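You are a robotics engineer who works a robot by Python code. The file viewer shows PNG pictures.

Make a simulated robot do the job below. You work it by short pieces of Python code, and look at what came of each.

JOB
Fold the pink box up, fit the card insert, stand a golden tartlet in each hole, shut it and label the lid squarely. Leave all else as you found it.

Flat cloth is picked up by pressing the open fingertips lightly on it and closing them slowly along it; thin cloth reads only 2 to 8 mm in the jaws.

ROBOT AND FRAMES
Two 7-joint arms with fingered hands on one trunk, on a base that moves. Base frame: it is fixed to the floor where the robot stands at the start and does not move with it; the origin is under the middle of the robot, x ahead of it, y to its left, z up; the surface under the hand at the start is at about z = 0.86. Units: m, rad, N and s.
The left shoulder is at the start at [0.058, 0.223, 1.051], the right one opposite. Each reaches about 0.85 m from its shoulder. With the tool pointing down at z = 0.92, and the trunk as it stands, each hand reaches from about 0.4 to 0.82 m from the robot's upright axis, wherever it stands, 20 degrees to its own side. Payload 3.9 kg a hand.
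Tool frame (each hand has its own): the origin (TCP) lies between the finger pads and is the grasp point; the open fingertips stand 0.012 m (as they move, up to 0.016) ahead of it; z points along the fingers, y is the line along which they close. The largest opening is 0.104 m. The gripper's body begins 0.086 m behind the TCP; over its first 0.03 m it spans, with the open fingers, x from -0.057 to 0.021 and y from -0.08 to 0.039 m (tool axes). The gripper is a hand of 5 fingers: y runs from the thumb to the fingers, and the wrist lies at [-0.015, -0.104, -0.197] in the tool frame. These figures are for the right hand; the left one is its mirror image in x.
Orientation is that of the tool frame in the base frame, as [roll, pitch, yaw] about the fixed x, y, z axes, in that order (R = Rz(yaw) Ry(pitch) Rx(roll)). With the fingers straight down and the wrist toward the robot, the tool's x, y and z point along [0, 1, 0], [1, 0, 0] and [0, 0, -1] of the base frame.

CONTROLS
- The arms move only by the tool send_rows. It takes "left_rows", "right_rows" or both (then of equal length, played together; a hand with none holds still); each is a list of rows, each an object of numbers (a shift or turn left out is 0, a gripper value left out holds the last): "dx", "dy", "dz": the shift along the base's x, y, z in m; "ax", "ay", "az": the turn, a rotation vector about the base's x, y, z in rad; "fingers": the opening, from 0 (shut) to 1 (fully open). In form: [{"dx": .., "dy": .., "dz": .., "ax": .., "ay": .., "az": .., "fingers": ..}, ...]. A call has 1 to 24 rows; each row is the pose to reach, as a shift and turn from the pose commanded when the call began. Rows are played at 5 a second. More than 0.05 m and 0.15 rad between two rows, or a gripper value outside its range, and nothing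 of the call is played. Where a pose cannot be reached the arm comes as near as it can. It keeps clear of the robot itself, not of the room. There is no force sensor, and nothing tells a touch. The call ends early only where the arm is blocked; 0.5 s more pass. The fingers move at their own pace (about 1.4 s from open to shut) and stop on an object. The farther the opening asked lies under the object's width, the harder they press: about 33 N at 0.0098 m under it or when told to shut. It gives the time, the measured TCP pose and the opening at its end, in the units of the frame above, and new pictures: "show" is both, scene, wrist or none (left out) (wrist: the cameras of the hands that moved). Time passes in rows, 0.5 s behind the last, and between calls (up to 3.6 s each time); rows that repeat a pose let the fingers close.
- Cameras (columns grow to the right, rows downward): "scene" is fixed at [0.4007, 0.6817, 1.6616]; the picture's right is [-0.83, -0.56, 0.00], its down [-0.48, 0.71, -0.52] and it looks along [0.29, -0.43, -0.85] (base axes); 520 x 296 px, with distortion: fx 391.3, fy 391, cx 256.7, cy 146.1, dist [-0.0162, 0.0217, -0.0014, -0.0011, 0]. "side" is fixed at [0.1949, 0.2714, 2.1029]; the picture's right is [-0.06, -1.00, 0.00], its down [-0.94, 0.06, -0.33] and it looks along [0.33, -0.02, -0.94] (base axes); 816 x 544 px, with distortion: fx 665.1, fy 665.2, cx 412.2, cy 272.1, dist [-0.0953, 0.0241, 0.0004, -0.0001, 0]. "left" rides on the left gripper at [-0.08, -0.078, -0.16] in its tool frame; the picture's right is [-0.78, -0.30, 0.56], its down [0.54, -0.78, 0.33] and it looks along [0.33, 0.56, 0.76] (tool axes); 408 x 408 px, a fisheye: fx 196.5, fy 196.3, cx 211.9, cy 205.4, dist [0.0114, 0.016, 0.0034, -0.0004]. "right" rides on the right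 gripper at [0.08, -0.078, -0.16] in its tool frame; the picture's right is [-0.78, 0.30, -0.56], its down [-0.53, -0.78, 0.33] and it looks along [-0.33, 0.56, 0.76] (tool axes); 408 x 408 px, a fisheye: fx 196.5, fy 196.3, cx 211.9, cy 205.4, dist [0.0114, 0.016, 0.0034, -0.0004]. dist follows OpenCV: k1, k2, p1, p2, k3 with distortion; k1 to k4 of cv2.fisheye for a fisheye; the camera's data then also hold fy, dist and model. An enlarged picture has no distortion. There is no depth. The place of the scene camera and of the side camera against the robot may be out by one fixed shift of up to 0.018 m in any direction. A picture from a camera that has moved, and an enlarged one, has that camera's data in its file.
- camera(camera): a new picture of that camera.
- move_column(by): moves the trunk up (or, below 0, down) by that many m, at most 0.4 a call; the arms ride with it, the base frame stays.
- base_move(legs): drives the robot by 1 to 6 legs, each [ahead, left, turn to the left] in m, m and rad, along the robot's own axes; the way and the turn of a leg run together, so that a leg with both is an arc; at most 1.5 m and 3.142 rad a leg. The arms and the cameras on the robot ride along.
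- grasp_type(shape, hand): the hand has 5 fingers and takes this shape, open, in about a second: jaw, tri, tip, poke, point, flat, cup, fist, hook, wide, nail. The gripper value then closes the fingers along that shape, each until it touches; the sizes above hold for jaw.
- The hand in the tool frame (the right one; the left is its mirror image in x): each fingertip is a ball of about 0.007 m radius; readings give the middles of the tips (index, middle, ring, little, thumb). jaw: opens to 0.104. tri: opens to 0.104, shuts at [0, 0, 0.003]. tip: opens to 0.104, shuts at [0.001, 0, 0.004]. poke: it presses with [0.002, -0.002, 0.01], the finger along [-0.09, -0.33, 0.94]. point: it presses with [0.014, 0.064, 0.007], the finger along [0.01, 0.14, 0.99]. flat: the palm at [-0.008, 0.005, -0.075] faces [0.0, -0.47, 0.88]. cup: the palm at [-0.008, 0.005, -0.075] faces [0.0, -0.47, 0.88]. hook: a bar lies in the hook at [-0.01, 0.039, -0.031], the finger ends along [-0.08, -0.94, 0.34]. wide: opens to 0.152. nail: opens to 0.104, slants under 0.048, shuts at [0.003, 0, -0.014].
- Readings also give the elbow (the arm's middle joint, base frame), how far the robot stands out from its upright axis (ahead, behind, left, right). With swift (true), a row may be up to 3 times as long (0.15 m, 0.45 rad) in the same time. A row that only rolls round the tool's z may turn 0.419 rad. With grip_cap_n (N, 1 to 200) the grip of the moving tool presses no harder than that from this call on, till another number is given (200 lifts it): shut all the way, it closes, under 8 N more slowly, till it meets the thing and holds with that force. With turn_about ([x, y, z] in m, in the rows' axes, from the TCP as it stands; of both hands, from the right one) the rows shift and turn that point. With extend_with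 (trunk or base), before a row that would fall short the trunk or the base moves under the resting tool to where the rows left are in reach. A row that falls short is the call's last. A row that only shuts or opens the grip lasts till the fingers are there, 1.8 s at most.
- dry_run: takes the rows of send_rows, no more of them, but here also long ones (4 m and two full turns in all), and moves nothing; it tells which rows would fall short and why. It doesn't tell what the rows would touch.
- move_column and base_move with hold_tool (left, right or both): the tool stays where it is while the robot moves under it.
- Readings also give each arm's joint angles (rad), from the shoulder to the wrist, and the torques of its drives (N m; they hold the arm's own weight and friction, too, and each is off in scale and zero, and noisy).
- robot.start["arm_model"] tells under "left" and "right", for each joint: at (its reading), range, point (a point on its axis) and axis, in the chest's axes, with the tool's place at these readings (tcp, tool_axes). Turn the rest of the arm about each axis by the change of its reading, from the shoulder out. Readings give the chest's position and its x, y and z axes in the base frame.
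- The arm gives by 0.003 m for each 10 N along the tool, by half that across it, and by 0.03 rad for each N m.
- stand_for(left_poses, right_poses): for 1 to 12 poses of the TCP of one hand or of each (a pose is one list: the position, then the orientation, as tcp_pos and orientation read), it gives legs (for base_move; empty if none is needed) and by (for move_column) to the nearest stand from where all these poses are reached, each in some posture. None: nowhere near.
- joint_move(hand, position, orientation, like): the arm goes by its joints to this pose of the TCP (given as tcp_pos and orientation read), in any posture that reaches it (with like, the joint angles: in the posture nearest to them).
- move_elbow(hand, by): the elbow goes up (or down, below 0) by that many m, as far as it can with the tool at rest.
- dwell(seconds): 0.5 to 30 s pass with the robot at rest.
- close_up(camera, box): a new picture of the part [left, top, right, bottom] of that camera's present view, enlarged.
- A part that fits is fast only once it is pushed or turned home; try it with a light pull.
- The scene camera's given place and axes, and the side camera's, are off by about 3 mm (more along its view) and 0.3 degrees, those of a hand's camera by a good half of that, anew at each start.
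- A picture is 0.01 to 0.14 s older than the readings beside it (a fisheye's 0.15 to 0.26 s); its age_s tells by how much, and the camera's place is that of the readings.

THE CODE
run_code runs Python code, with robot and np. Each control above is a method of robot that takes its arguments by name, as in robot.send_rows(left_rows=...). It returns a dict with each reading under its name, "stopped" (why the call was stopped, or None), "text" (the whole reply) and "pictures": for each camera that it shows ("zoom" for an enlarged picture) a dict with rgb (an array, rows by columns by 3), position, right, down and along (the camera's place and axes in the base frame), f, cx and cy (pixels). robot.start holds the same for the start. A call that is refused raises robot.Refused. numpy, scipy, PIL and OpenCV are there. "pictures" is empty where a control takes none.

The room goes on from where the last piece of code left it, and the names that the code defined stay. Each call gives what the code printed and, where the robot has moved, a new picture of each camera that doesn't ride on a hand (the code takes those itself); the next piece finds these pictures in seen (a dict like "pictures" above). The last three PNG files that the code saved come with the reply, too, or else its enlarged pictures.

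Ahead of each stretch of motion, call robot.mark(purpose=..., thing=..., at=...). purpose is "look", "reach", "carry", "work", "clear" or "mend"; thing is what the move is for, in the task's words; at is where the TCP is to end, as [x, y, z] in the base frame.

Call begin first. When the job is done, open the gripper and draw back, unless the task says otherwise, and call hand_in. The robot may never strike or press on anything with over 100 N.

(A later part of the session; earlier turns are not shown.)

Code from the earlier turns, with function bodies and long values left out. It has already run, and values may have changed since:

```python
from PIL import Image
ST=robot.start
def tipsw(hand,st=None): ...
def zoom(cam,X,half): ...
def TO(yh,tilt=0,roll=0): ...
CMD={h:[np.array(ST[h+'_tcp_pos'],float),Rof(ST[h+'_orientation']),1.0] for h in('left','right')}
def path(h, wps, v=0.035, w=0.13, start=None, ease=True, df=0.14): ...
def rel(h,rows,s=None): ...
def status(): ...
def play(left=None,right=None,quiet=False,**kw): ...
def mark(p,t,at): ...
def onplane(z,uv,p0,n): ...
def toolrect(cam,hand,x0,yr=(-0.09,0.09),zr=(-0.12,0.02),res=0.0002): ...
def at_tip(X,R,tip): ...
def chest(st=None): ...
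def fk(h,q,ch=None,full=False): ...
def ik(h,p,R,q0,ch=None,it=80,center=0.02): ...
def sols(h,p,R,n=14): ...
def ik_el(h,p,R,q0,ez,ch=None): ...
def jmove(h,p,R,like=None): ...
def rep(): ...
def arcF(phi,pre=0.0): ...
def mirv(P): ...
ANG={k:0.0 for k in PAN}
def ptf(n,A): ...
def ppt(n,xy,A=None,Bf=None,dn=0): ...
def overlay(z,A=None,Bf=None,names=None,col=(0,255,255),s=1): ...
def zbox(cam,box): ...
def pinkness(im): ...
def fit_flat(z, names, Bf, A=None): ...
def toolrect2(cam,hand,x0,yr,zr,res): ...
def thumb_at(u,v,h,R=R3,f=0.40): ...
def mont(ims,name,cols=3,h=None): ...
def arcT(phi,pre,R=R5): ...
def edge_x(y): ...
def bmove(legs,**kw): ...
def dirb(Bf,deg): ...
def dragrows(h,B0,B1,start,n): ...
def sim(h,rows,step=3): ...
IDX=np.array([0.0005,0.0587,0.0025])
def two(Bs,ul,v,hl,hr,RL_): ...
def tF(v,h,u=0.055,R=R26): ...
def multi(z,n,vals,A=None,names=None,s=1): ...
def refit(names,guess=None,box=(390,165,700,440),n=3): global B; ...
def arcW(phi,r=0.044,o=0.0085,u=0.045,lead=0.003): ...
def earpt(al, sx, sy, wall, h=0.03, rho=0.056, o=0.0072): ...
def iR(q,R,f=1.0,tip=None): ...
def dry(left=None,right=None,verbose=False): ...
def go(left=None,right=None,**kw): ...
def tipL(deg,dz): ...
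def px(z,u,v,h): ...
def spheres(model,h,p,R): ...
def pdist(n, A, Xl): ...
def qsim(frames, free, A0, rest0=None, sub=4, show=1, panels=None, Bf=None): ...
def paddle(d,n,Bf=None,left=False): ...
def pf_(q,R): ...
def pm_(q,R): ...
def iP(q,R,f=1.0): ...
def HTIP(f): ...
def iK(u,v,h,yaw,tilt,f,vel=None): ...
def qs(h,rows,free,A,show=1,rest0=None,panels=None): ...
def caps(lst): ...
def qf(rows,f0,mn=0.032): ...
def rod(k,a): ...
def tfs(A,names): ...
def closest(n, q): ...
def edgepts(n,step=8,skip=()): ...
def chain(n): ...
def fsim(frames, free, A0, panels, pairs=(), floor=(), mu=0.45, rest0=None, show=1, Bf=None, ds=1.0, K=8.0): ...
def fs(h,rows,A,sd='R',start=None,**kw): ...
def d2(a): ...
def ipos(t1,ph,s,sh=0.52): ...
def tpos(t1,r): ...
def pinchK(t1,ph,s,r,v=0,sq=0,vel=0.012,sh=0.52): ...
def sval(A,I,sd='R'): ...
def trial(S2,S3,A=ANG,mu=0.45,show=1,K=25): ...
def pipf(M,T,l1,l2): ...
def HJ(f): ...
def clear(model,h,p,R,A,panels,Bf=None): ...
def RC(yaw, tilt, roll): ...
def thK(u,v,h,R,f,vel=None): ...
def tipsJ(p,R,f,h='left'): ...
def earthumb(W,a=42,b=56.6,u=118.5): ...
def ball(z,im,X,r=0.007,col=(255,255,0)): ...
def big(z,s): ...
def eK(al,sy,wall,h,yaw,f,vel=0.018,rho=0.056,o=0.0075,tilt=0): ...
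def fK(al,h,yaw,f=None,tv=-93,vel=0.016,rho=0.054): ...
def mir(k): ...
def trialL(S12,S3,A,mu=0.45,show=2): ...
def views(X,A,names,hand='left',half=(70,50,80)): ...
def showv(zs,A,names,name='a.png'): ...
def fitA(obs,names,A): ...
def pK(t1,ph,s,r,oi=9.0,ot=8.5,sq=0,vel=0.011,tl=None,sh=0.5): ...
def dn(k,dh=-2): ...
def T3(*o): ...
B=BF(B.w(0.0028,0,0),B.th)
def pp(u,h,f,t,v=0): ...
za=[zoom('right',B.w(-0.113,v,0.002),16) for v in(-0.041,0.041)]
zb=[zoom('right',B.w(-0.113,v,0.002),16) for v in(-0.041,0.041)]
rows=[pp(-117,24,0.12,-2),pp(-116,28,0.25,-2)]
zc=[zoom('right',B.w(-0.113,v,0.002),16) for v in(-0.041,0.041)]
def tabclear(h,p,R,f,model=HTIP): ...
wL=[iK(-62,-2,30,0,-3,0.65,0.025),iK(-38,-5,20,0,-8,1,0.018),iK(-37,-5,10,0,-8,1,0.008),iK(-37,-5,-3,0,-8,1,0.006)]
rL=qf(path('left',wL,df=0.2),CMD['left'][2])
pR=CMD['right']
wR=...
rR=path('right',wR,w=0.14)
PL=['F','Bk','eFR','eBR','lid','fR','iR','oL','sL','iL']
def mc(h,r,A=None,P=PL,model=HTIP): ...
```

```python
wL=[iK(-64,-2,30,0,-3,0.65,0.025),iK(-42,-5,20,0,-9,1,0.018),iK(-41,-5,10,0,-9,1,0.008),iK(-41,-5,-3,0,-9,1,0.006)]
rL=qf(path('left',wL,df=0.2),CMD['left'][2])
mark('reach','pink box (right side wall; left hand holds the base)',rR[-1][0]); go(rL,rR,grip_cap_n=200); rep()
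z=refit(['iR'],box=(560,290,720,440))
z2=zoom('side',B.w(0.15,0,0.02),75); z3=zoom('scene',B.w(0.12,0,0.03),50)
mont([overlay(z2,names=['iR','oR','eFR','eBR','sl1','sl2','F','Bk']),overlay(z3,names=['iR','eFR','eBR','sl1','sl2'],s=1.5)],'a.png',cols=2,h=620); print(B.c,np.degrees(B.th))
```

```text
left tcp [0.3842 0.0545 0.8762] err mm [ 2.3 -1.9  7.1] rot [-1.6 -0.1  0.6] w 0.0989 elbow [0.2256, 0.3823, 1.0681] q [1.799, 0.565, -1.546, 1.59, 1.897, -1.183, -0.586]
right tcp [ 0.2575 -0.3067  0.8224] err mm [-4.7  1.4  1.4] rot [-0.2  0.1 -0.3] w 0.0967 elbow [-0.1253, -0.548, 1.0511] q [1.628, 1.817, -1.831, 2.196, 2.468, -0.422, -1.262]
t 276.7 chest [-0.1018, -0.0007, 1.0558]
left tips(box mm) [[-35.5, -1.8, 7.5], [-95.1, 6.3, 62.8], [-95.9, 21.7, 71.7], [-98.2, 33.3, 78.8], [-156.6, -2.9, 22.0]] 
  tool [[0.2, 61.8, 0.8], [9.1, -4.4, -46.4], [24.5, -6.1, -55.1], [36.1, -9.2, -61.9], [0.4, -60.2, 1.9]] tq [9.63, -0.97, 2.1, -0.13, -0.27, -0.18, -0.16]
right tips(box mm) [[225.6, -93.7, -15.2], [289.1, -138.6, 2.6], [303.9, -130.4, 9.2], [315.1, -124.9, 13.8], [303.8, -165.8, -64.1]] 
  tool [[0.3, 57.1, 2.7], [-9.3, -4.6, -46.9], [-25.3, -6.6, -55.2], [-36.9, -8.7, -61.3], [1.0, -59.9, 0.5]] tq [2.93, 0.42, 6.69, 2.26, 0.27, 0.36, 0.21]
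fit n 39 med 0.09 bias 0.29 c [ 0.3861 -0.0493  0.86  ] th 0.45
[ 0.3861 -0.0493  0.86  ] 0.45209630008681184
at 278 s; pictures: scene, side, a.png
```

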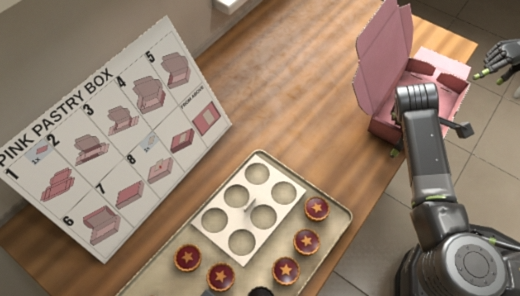

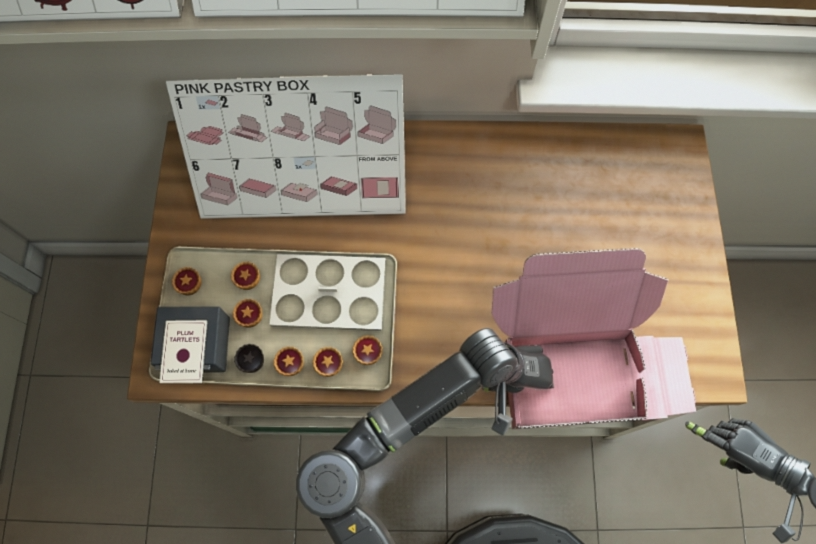

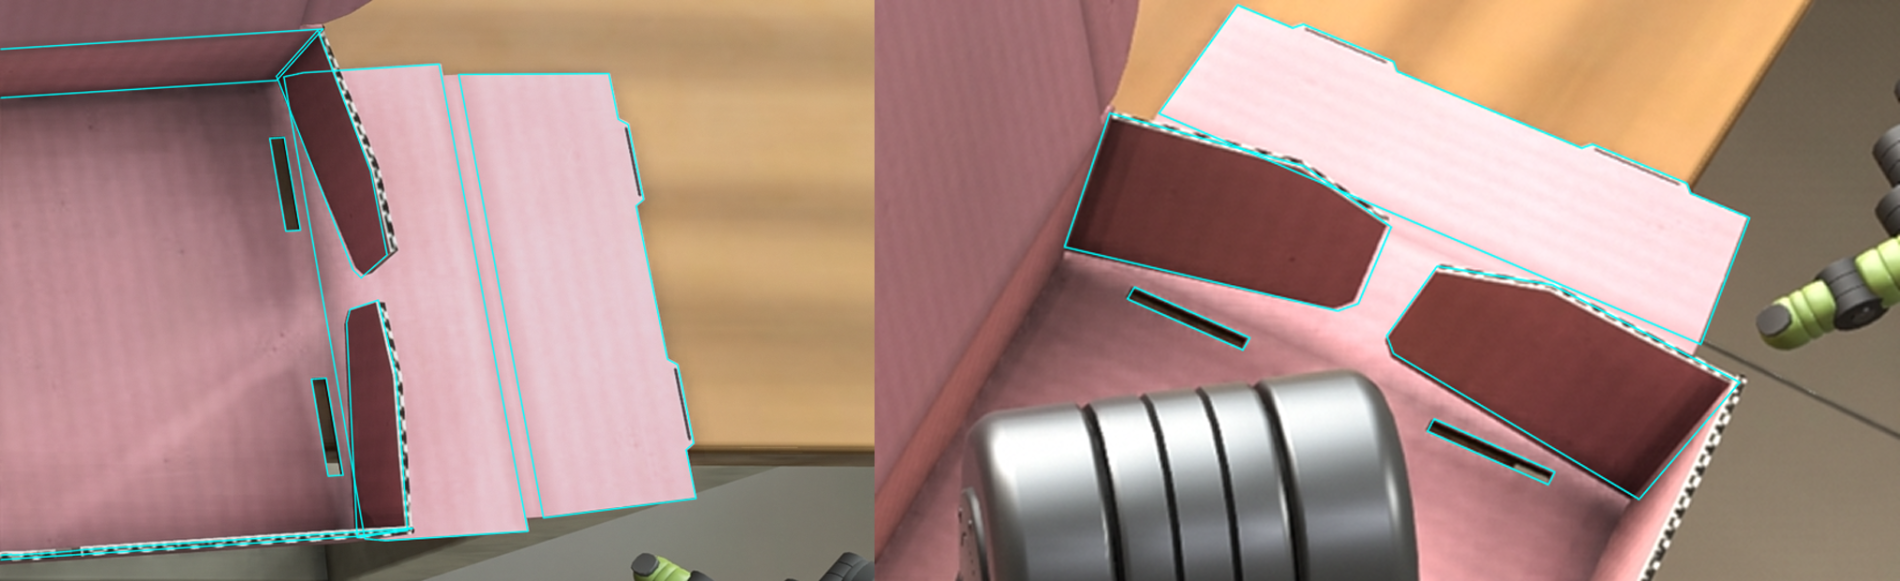

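```python
ANG.update(F=85,Bk=84,eBR=79,eFR=83)
pi=CMD['left'][0]+CMD['left'][1]@IDX; RL=TO(dirb(B,0),-15)
rL=path('left',[(at_tip(pi+[0,0,-0.008],RL,IDX),RL,1,0.003)],w=0.04)
S1=[(218,-76,-25,138,26,1,0.012),(207,-60,-27,138,26,1,0.01)]
ra=path('right',[iK(*k) for k in S1]); print([tabclear('right',*r) for r in ra],[mc('right',r) for r in ra])
mark('reach','pink box (right side wall)',ra[-1][0]); go(rL,ra); rep()
I=B.l(tipsw('right'))[0]*1000; e=np.array([207,-60,-27])-I; print(e)
S2=[(207,-59.5,-10,138,27,1,0.012),(206,-56,14,140,28,1,0.018),(199,-46,47,150,30,0.88,0.022),(168,-29,77,165,36,0.62,0.022),(137,-11,85,175,43,0.45,0.02),(117,-2,83,180,47,0.37,0.016),
    (103,0,81,180,47,0.33,0.013),(93,0,73,180,42,0.31,0.012),(88,0,62,180,29,0.31,0.012)]
rb=qf(path('right',[iK(*k) for k in S2]),1.0); print(len(rb),dry(None,rb),[tabclear('right',*r)[0] for r in rb])
o,rest=fs('right',rb,ANG,show=2)
```

```text
[(np.float64(24.0), 'index'), (np.float64(16.1), 'index'), (np.float64(8.9), 'index'), (np.float64(2.6), 'index'), (np.float64(-0.2), 'index')] [('iR', (14.3, 'index')), ('iR', (10.6, 'index')), ('iR', (5.2, 'index')), ('iR', (-0.1, 'index')), ('iR', (-2.9, 'index'))]
left tcp [0.3833 0.0481 0.8824] err mm [ 1.9 -6.7 15.3] rot [-3.6 -0.3  0.4] w 0.092 elbow [0.2305, 0.366, 1.0772] q [1.836, 0.511, -1.566, 1.566, 1.874, -1.23, -0.536]
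right tcp [ 0.2884 -0.2945  0.8101] err mm [-3.4  2.8  0.1] rot [-0.2  0.2 -0.1] w 0.0967 elbow [-0.0789, -0.5546, 1.0461] q [1.627, 1.682, -1.85, 2.128, 2.471, -0.361, -1.248]
t 280.1 chest [-0.1027, -0.0014, 1.0563]
left tips(box mm) [[-42.2, -1.4, 8.9], [-92.6, 7.0, 68.8], [-92.7, 22.3, 77.7], [-94.4, 33.9, 85.0], [-156.8, -2.1, 32.5]] 
  tool [[0.1, 56.8, 2.3], [9.1, -4.4, -46.4], [24.5, -6.1, -55.1], [36.1, -9.2, -61.9], [0.4, -60.2, 1.9]] tq [4.45, 1.89, -4.43, -0.1, -1.77, -2.73, -0.35]
right tips(box mm) [[205.2, -64.5, -27.6], [268.8, -109.1, -9.6], [283.5, -100.9, -3.0], [294.7, -95.3, 1.6], [283.6, -136.4, -76.3]] 
  tool [[0.3, 57.1, 2.7], [-9.3, -4.6, -46.9], [-25.3, -6.6, -55.2], [-36.9, -8.7, -61.3], [1.0, -59.9, 0.5]] tq [4.72, 0.98, 6.67, 2.33, 0.15, 0.5, 0.13]
[1.8269 4.5067 0.5687]
17 True [np.float64(-0.2), np.float64(-0.7), np.float64(2.8), np.float64(19.9), np.float64(30.0), np.float64(14.9), np.float64(13.3), np.float64(22.9), np.float64(29.6), np.float64(34.9), np.float64(37.0), np.float64(37.6), np.float64(38.3), np.float64(37.3), np.float64(34.5), np.float64(33.0), np.float64(32.9)]
0 oR 1 sR -1 iR -1 F 85 Bk 84 eFR 83 eBR 79 | r:index-iR 32.2 | low -85
2 oR 9 sR 4 iR 4 F 85 Bk 84 eFR 83 eBR 79 | r:index-iR 0.7 | low -69
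4 oR 24 sR 9 iR 7 F 85 Bk 84 eFR 83 eBR 79 | r:index-iR 0.6 | low -35
6 oR 33 sR 15 iR 12 F 85 Bk 84 eFR 83 eBR 79 | r:index-iR 0.8 | low -1
8 oR 48 sR 18 iR 14 F 85 Bk 83 eFR 83 eBR 81 | r:index-iR 1.4 eBR-oR 0.1 | low 23
10 oR 61 sR 24 iR 19 F 85 Bk 83 eFR 85 eBR 84 | r:index-iR 1.9 eFR-oR 0.1 eBR-oR 0.2 | low 35
12 oR 71 sR 34 iR 27 F 84 Bk 83 eFR 87 eBR 86 | r:index-iR 2.6 eFR-oR 0.1 eBR-oR 0.2 | low 38
14 oR 87 sR 36 iR 28 F 84 Bk 83 eFR 89 eBR 89 | r:index-iR 2.6 eFR-oR 0.1 eBR-oR 0.2 | low 37
16 oR 90 sR 53 iR 40 F 85 Bk 84 eFR 89 eBR 89 | r:index-iR 3.9 eFR-oR 0.1 eBR-oR 0.2 eBR-sR 0.1 | low 33
at 280 s; pictures: scene, side
```

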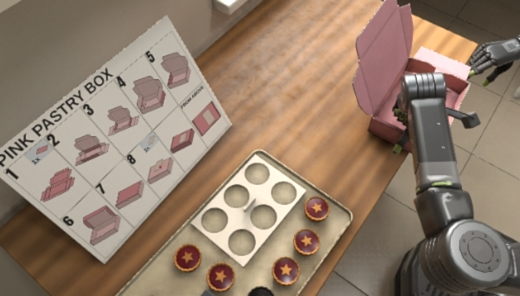

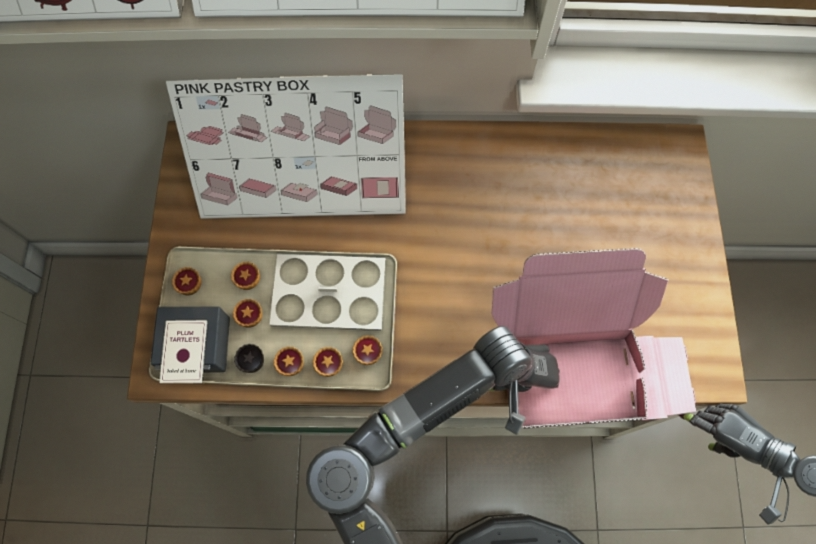

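```python
S2=[(207,-59.5,-10,138,27,1,0.012),(206,-56,14,140,28,1,0.018),(200,-45,47,150,30,0.88,0.022),(170,-27,77,165,36,0.62,0.022),(139,-9,85,175,43,0.45,0.02),(119,0,83,180,47,0.37,0.016),
    (105,2,81,180,47,0.33,0.013),(95.5,2,73,180,42,0.32,0.012),(90.5,2,62,180,29,0.32,0.012)]
rb=qf(path('right',[iK(*k) for k in S2]),1.0)
mark('work','pink box (raise and roll the right side wall)',rb[-1][0]); go(None,rb); rep()
A2={**ANG,'oR':90,'sR':55,'iR':35}
zs=list(views(B.w(0.1,0,0.04),A2,None,hand='right',half=(75,50,90)))+[big(zoom('left',B.w(0.1,0,0.03),60),1.5)]; showv(zs,A2,['oR','sR','iR'])
```

```text
left tcp [0.3833 0.0482 0.8824] err mm [ 1.9 -6.6 15.3] rot [-3.6 -0.3  0.2] w 0.0921 elbow [0.2334, 0.3667, 1.076] q [1.84, 0.511, -1.564, 1.567, 1.876, -1.234, -0.534]
right tcp [ 0.3876 -0.1607  0.9156] err mm [-1.3  1.2  2.4] rot [-0.5 -0.1  0.1] w 0.0339 elbow [0.1361, -0.4859, 1.0105] q [1.517, 0.972, -1.274, 1.538, 2.48, -1.141, -1.229]
t 284.3 chest [-0.1014, -0.0015, 1.0554]
left tips(box mm) [[-42.3, -1.6, 8.9], [-92.7, 6.9, 68.8], [-92.7, 22.3, 77.7], [-94.4, 33.9, 85.0], [-156.9, -1.9, 32.5]] 
  tool [[0.1, 56.8, 2.3], [9.1, -4.4, -46.4], [24.5, -6.1, -55.1], [36.1, -9.2, -61.9], [0.4, -60.2, 1.9]] tq [4.68, 1.37, -4.53, -0.51, -2.02, -2.63, -0.34]
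right tips(box mm) [[88.2, 0.7, 63.3], [137.8, 10.0, 94.6], [143.5, 26.0, 101.0], [147.5, 36.8, 104.4], [131.1, 0.7, 41.0]] 
  tool [[-0.1, 24.0, 4.3], [-9.3, -4.6, -46.9], [-25.3, -6.6, -55.2], [-36.1, -8.5, -60.1], [0.0, -24.3, 3.4]] tq [13.32, 0.49, 6.51, 1.7, 0.25, 0.46, 0.13]
at 285 s; pictures: scene, side, a.png
```

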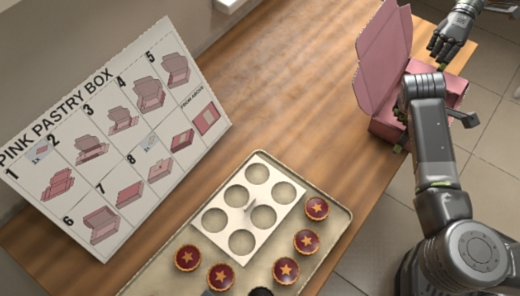

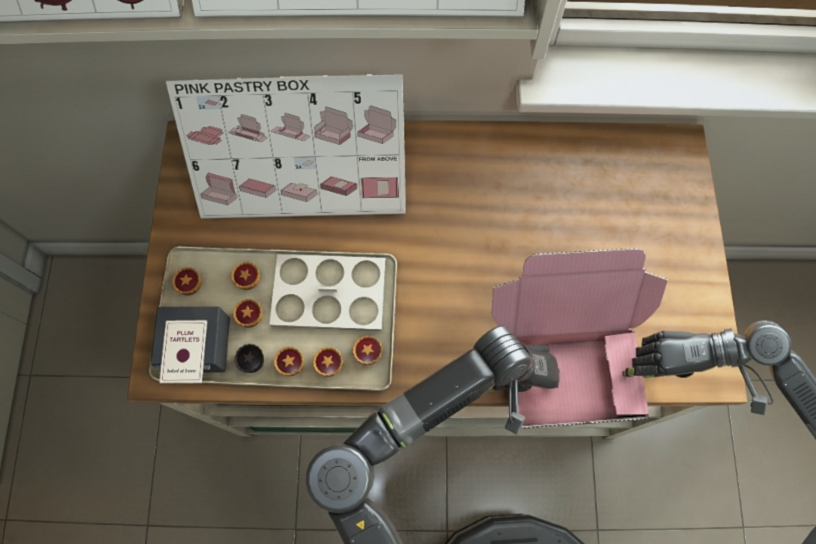

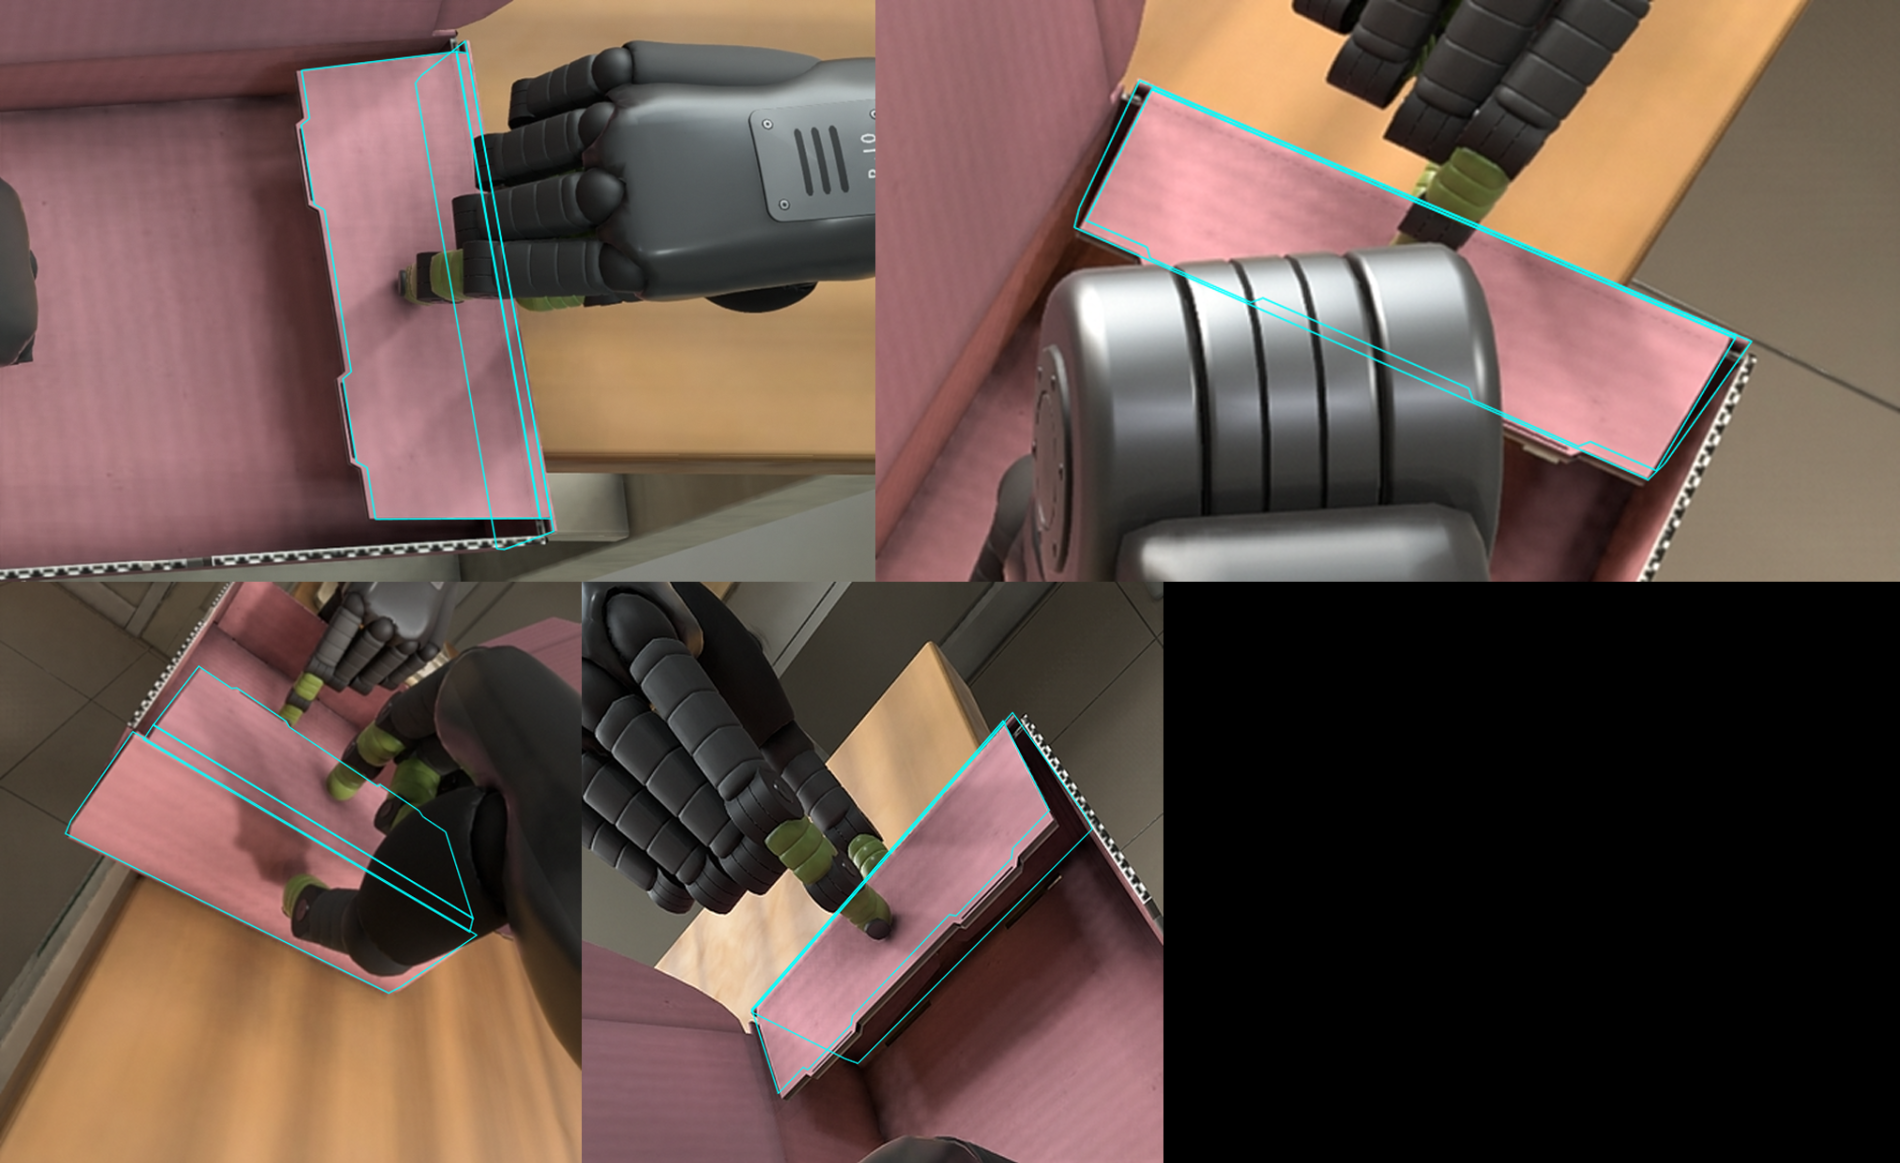

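```python
Sa=[(88,1,52,180,17,0.32,0.012),(85.5,1,40,180,4,0.32,0.012),(86.5,1,28,180,-6,0.28,0.012),(88.5,1,20,180,-9,0.28,0.008)]
ra=qf(path('right',[iK(*k) for k in Sa]),CMD['right'][2])
def pr(u,h,f,t,v=1): return (B.w((u+1.5)/1000,v/1000,(h-1)/1000),TO(dirb(B,180),t),f)
rb=[pr(110,25,0.21,-8),pr(113,25.5,0.13,-4),pr(115.5,26,0.05,0),pr(117,26.5,0.0,4),pr(117.5,27,0.0,7),pr(117.5,27,0.0,7)]
for r in ra+rb: print(np.round(B.l(r[0]+r[1]@np.array([0,0.007+0.0517*r[2],0.003]))*1000),np.round(B.l(r[0]+r[1]@np.array([0,-0.0075-0.0515*r[2],0.0025]))*1000),round(r[2],2))
mark('work','pink box (click the right tabs into their slots)',rb[-1][0]); go(None,ra+rb); rep()
za=[zoom('left',B.w(0.113,v,0.002),16) for v in(-0.041,0.041)]; zb=zoom('left',B.w(0.113,0,0.02),55)
mont(za+[overlay(zb,names=['sl1','sl2'])],'a.png',cols=3,h=520)
```

```text
[90.  2. 59.] [133.   2.  39.] 0.32
[88.  1. 53.] [134.   1.  39.] 0.32
[87.  1. 47.] [134.   1.  38.] 0.32
[86.  1. 41.] [133.   1.  37.] 0.32
[85.  1. 33.] [132.   1.  35.] 0.32
[87.  1. 24.] [130.   1.  30.] 0.28
[88.  1. 20.] [131.   1.  27.] 0.28
[94.  1. 19.] [130.   1.  24.] 0.21
[101.   1.  21.] [129.   1.  23.] 0.13
[107.   1.  22.] [127.   1.  23.] 0.05
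[111.   1.  23.] [126.   1.  22.] 0.0
[112.   1.  24.] [126.   1.  23.] 0.0
[112.   1.  24.] [126.   1.  23.] 0.0
left tcp [0.3834 0.0501 0.8834] err mm [ 2.  -4.7 16.3] rot [-3.7 -0.3  0.2] w 0.0922 elbow [0.2318, 0.3662, 1.0785] q [1.838, 0.511, -1.566, 1.566, 1.876, -1.232, -0.536]
right tcp [ 0.3855 -0.1617  0.8899] err mm [-2.5  6.6  3.9] rot [-0.4 -0.2 -0.1] w 0.0218 elbow [0.1583, -0.4663, 1.0401] q [1.677, 0.897, -1.408, 1.6, 2.136, -1.206, -0.958]
t 288.5 chest [-0.1029, -0.0002, 1.0557]
left tips(box mm) [[-43.0, -1.4, 10.0], [-94.7, 7.1, 69.8], [-94.7, 22.4, 78.7], [-96.5, 34.0, 86.0], [-158.8, -1.8, 33.4]] 
  tool [[0.2, 58.0, 2.1], [9.1, -4.4, -46.4], [24.5, -6.1, -55.1], [36.1, -9.2, -61.9], [0.4, -60.2, 1.9]] tq [4.74, 1.45, -4.44, -0.74, -2.09, -2.61, -0.36]
right tips(box mm) [[95.2, -1.7, 27.2], [122.1, 7.4, 80.3], [125.2, 23.1, 87.9], [128.0, 34.6, 93.8], [126.7, -1.7, 27.7]] 
  tool [[0.3, 16.7, 4.6], [-9.1, -3.9, -51.1], [-24.8, -6.1, -59.0], [-36.3, -8.2, -65.1], [0.2, -14.5, 0.5]] tq [12.96, 2.35, 6.17, -0.32, -0.44, -0.26, 0.12]
at 289 s; pictures: scene, side, a.png
```

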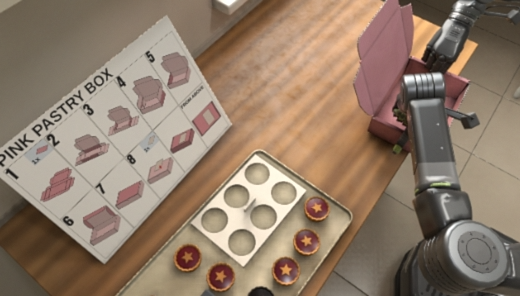

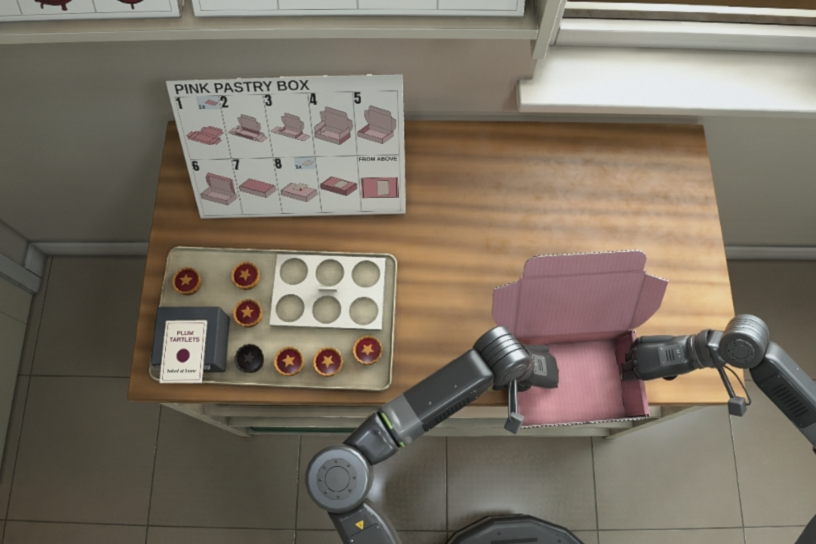

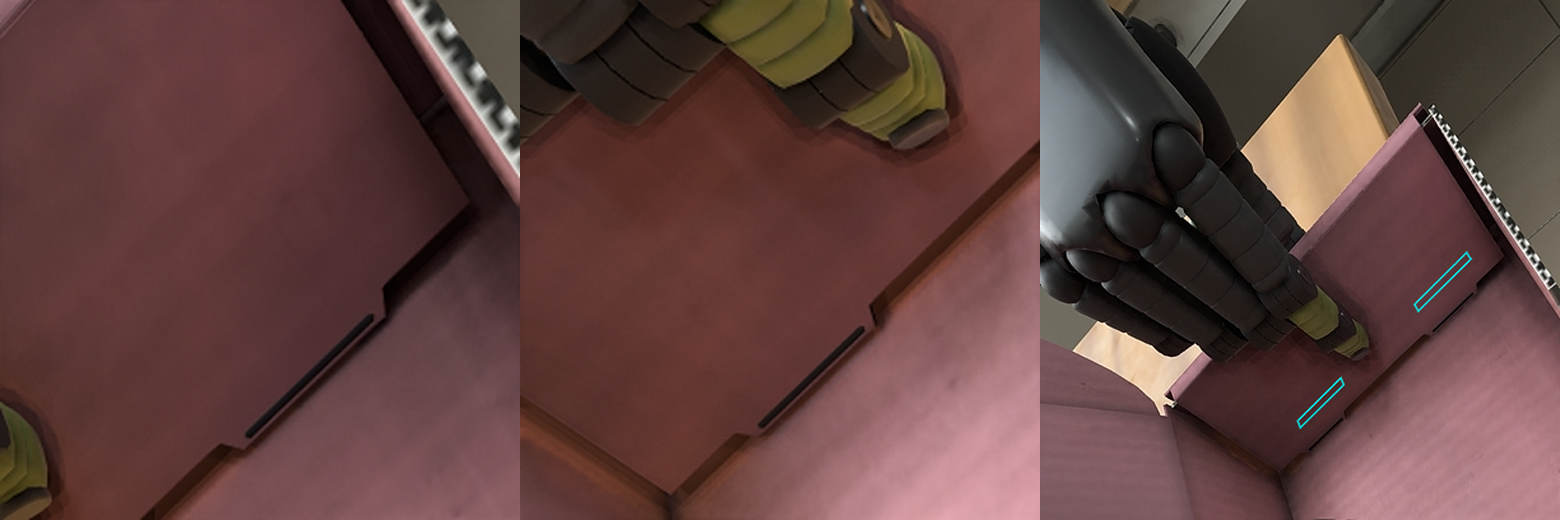

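```python
rows=[pr(116,28,0.0,8),pr(116,28.5,0.0,10),pr(116.5,28.5,0.0,11)]
go(None,rows,grip_cap_n=200); rep()
za=[zoom('left',B.w(0.113,v,0.002),16) for v in(-0.041,0.041)]; zb=zoom('left',B.w(0.113,0,0.02),55)
mont(za+[overlay(zb,names=['sl1','sl2'])],'a.png',cols=3,h=520)
```

```text
left tcp [0.3835 0.0481 0.883 ] err mm [ 2.1 -6.7 15.9] rot [-3.6 -0.3  0.2] w 0.0921 elbow [0.2318, 0.3662, 1.0785] q [1.838, 0.511, -1.564, 1.566, 1.876, -1.234, -0.536]
right tcp [ 0.3859 -0.1639  0.8888] err mm [-2.1  3.4  1.3] rot [-0.5 -0.2  0.2] w 0.0147 elbow [0.1532, -0.4721, 1.0319] q [1.635, 0.918, -1.377, 1.59, 2.189, -1.19, -1.014]
t 292.5 chest [-0.102, -0.0012, 1.0553]
left tips(box mm) [[-41.4, -1.3, 9.2], [-92.6, 7.1, 69.4], [-92.6, 22.5, 78.3], [-94.3, 34.1, 85.6], [-156.8, -1.7, 33.1]] 
  tool [[0.2, 57.7, 2.4], [9.1, -4.4, -46.4], [24.5, -6.1, -55.1], [36.1, -9.2, -61.9], [0.4, -60.2, 1.9]] tq [4.65, 1.4, -4.42, -0.71, -2.05, -2.53, -0.35]
right tips(box mm) [[107.1, -3.2, 29.3], [126.3, 7.1, 85.3], [129.7, 23.9, 92.0], [132.8, 35.6, 96.3], [125.1, -1.5, 27.3]] 
  tool [[2.1, 7.4, 0.9], [-8.4, -1.3, -57.7], [-25.2, -3.5, -64.8], [-36.9, -5.8, -69.6], [0.5, -10.6, -0.4]] tq [15.02, 0.55, 7.8, -0.17, 0.21, 0.96, 0.05]
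at 293 s; pictures: scene, side, a.png
```

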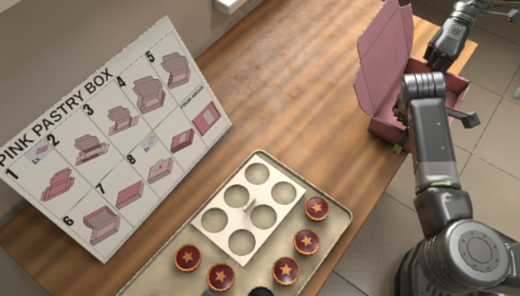

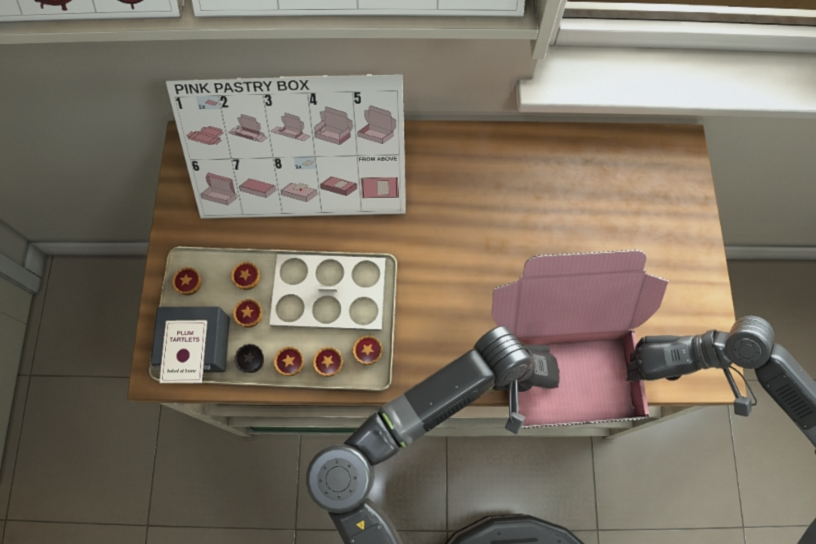

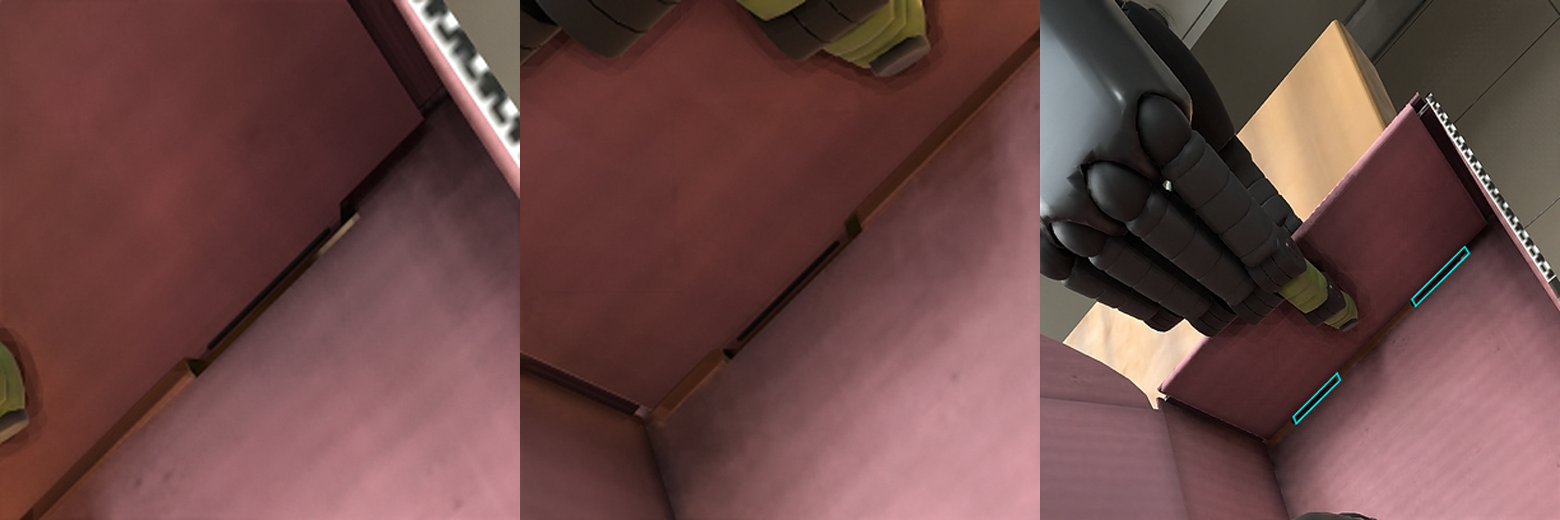

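```python
rows=[pr(116.5,25,0.0,7),pr(116.5,22,0.0,3),pr(116.5,19,0.0,0),pr(116.5,18,0.0,-2)]
go(None,rows,quiet=True); rep()
za=[zoom('left',B.w(0.113,v,0.002),16) for v in(-0.041,0.041)]
rows=[pr(116.5,22,0.0,-1),pr(116.5,26,0.0,-1)]
pL=CMD['left']; rL=path('left',[(pL[0]+[0,0.003,0.06],None,1,0.025),(pL[0]+[-0.02,0.10,0.14],TO(dirb(B,35),0),1,0.04)])
mark('clear','pink box (left hand lets go)',rL[-1][0]); go(rL,rows); rep()
zb=zoom('scene',B.w(0.113,0,0.01),36); zc=zoom('side',B.w(0,0,0.02),95)
mont(za+[zb,zc],'a.png',cols=2,h=560)
```

```text
left tips(box mm) [[-42.0, -1.8, 10.0], [-93.0, 6.6, 69.4], [-93.0, 21.9, 78.4], [-94.8, 33.5, 85.7], [-157.1, -2.4, 33.0]] 
  tool [[0.0, 57.2, 1.7], [9.1, -4.4, -46.4], [24.5, -6.1, -55.1], [36.1, -9.2, -61.9], [0.4, -60.2, 1.9]] tq [4.74, 1.61, -4.29, -0.21, -1.81, -2.77, -0.34]
right tips(box mm) [[107.0, -2.6, 23.9], [115.8, 6.4, 85.3], [116.3, 24.4, 92.0], [118.4, 36.0, 97.0], [125.2, -2.5, 26.7]] 
  tool [[2.3, 7.7, 2.9], [-7.2, -2.9, -58.2], [-25.2, -3.5, -64.8], [-36.9, -5.8, -69.6], [2.1, -10.6, 0.6]] tq [9.04, -0.44, 2.07, 0.34, -1.31, 0.16, 0.05]
left tcp [0.3618 0.1554 1.0084] err mm [0.4 0.6 1.3] rot [-0.2 -0.1 -0. ] w 0.0969 elbow [0.1327, 0.4751, 1.1203] q [2.1, 0.948, -1.517, 1.873, 1.868, -1.185, 0.021]
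right tcp [ 0.3881 -0.1639  0.8872] err mm [0.1 3.4 2.2] rot [-0.2 -0.2 -0. ] w 0.0111 elbow [0.1673, -0.4572, 1.0545] q [1.763, 0.853, -1.478, 1.609, 2.054, -1.253, -0.871]
t 299.1 chest [-0.0995, -0.0, 1.0558]
left tips(box mm) [[-157.5, 10.3, 145.2], [-213.9, -17.8, 194.8], [-224.1, -6.2, 203.5], [-233.3, 1.5, 210.3], [-254.1, -57.5, 147.4]] 
  tool [[-0.2, 57.7, 3.4], [9.1, -4.4, -46.4], [24.5, -6.1, -55.1], [36.1, -9.2, -61.9], [-0.4, -60.3, 0.8]] tq [11.25, -1.8, 6.23, -2.67, -0.06, 0.6, -0.08]
right tips(box mm) [[106.9, -1.1, 24.1], [116.3, 8.1, 85.5], [116.8, 26.1, 92.2], [119.0, 37.8, 97.1], [125.2, -1.0, 26.8]] 
  tool [[2.3, 7.7, 2.9], [-7.2, -2.9, -58.2], [-25.2, -3.5, -64.8], [-36.9, -5.8, -69.6], [2.1, -10.6, 0.6]] tq [13.79, -1.04, 5.87, 0.64, 0.3, 0.2, 0.15]
at 300 s; pictures: scene, side, a.png
```

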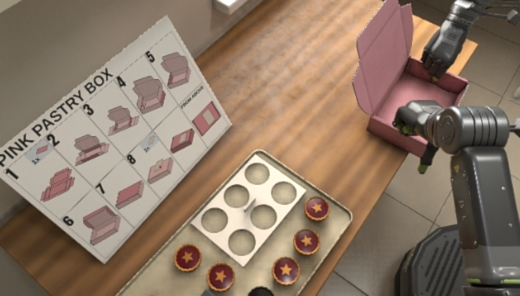

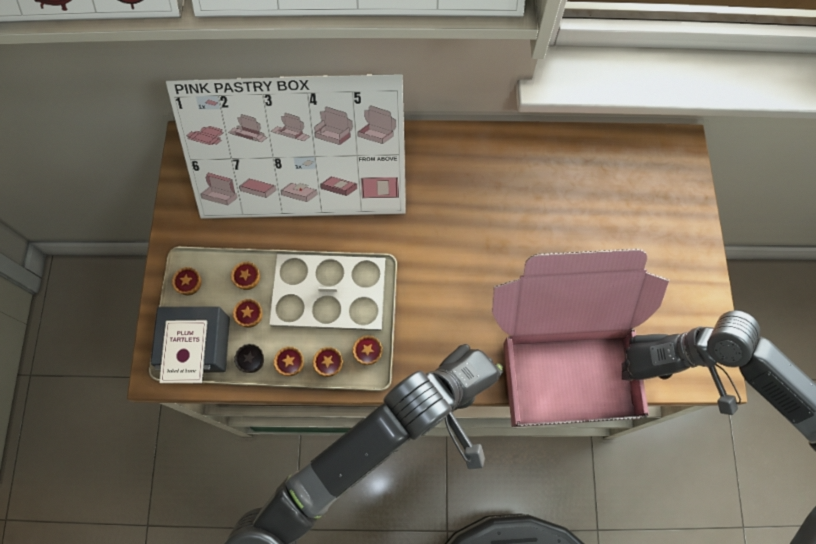

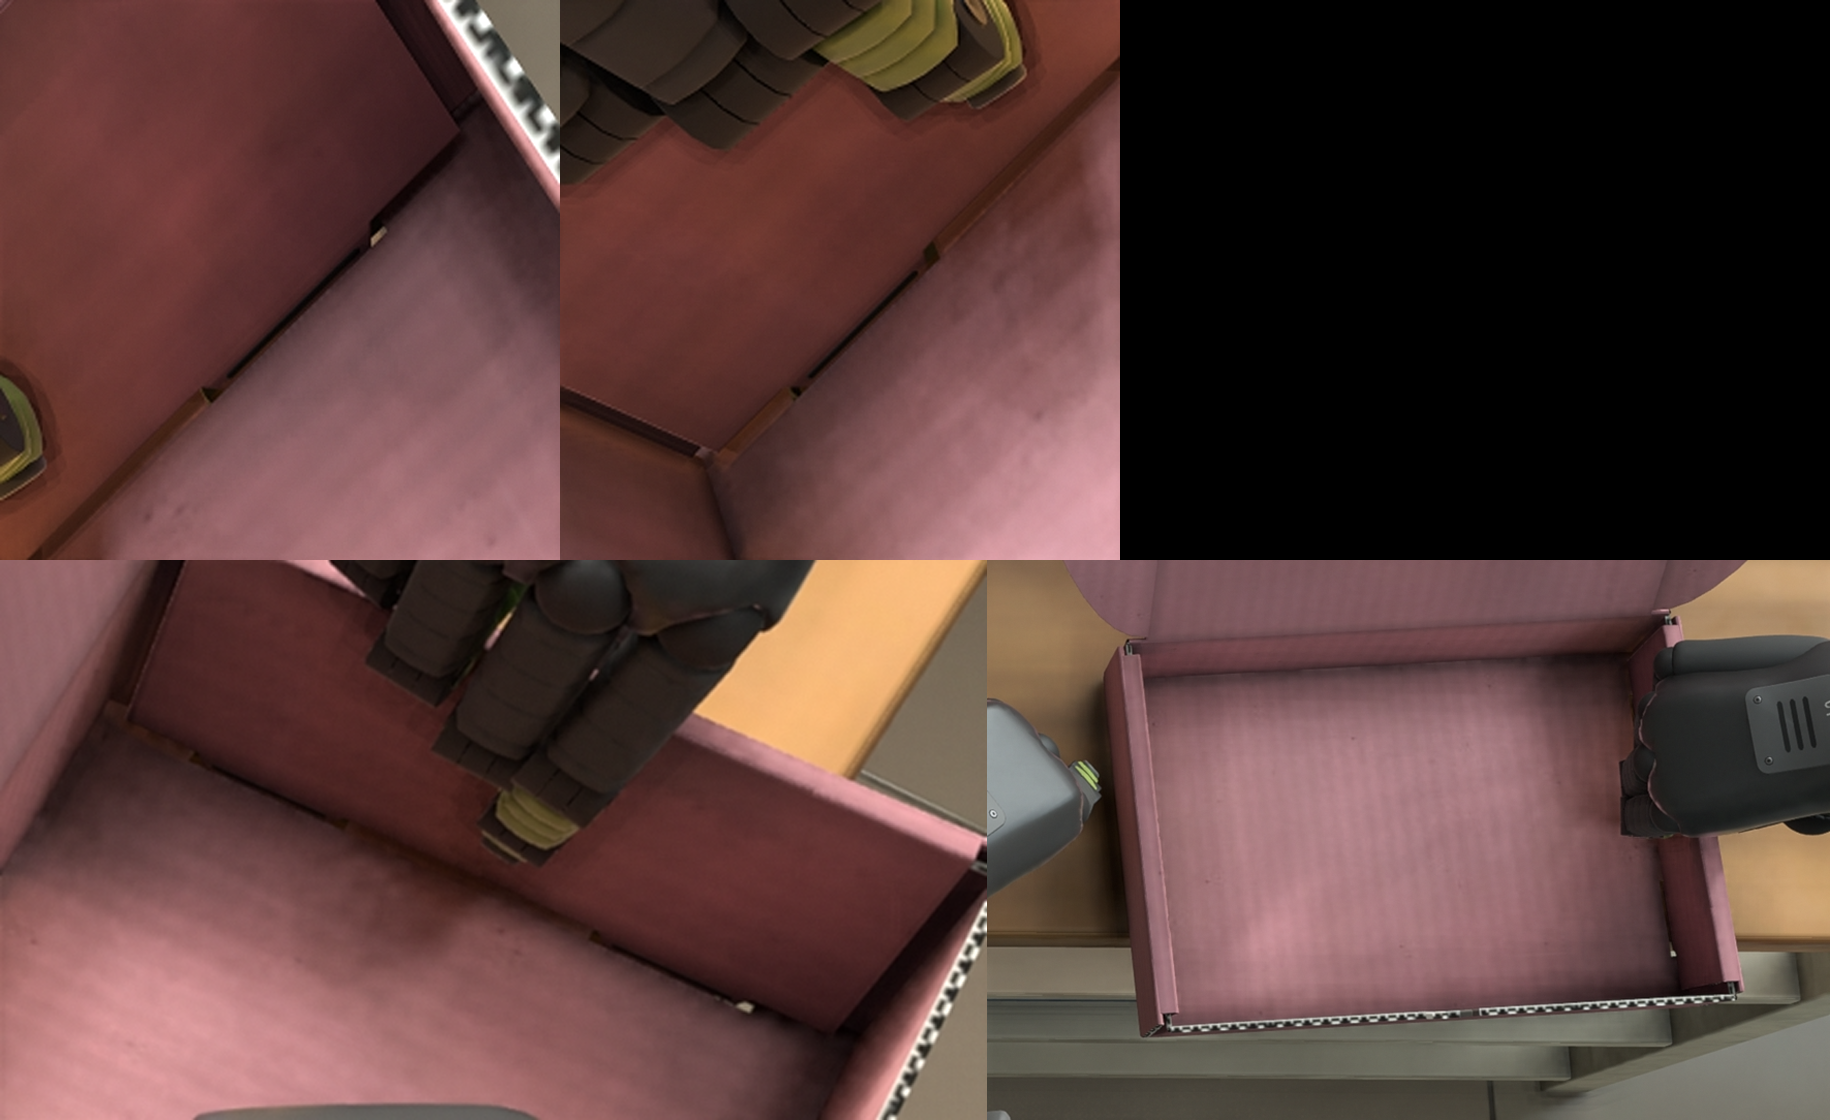

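```python
ANG.update(oR=90,sR=90,iR=90,eFR=90,eBR=90)
zi=zoom('side',np.array([0.59,0.41,0.88]),68); zj=big(zoom('scene',np.array([0.59,0.41,0.88]),105),1.8)
Image.fromarray(zi['rgb']).resize((1632,1084),Image.BICUBIC).save('a.png'); Image.fromarray(big(zj,1.7)['rgb']).save('b.png'); print(big(zj,1.7)['rgb'].shape)
```

```text
(903, 1591, 3)
at 302 s; pictures: a.png, b.png
```

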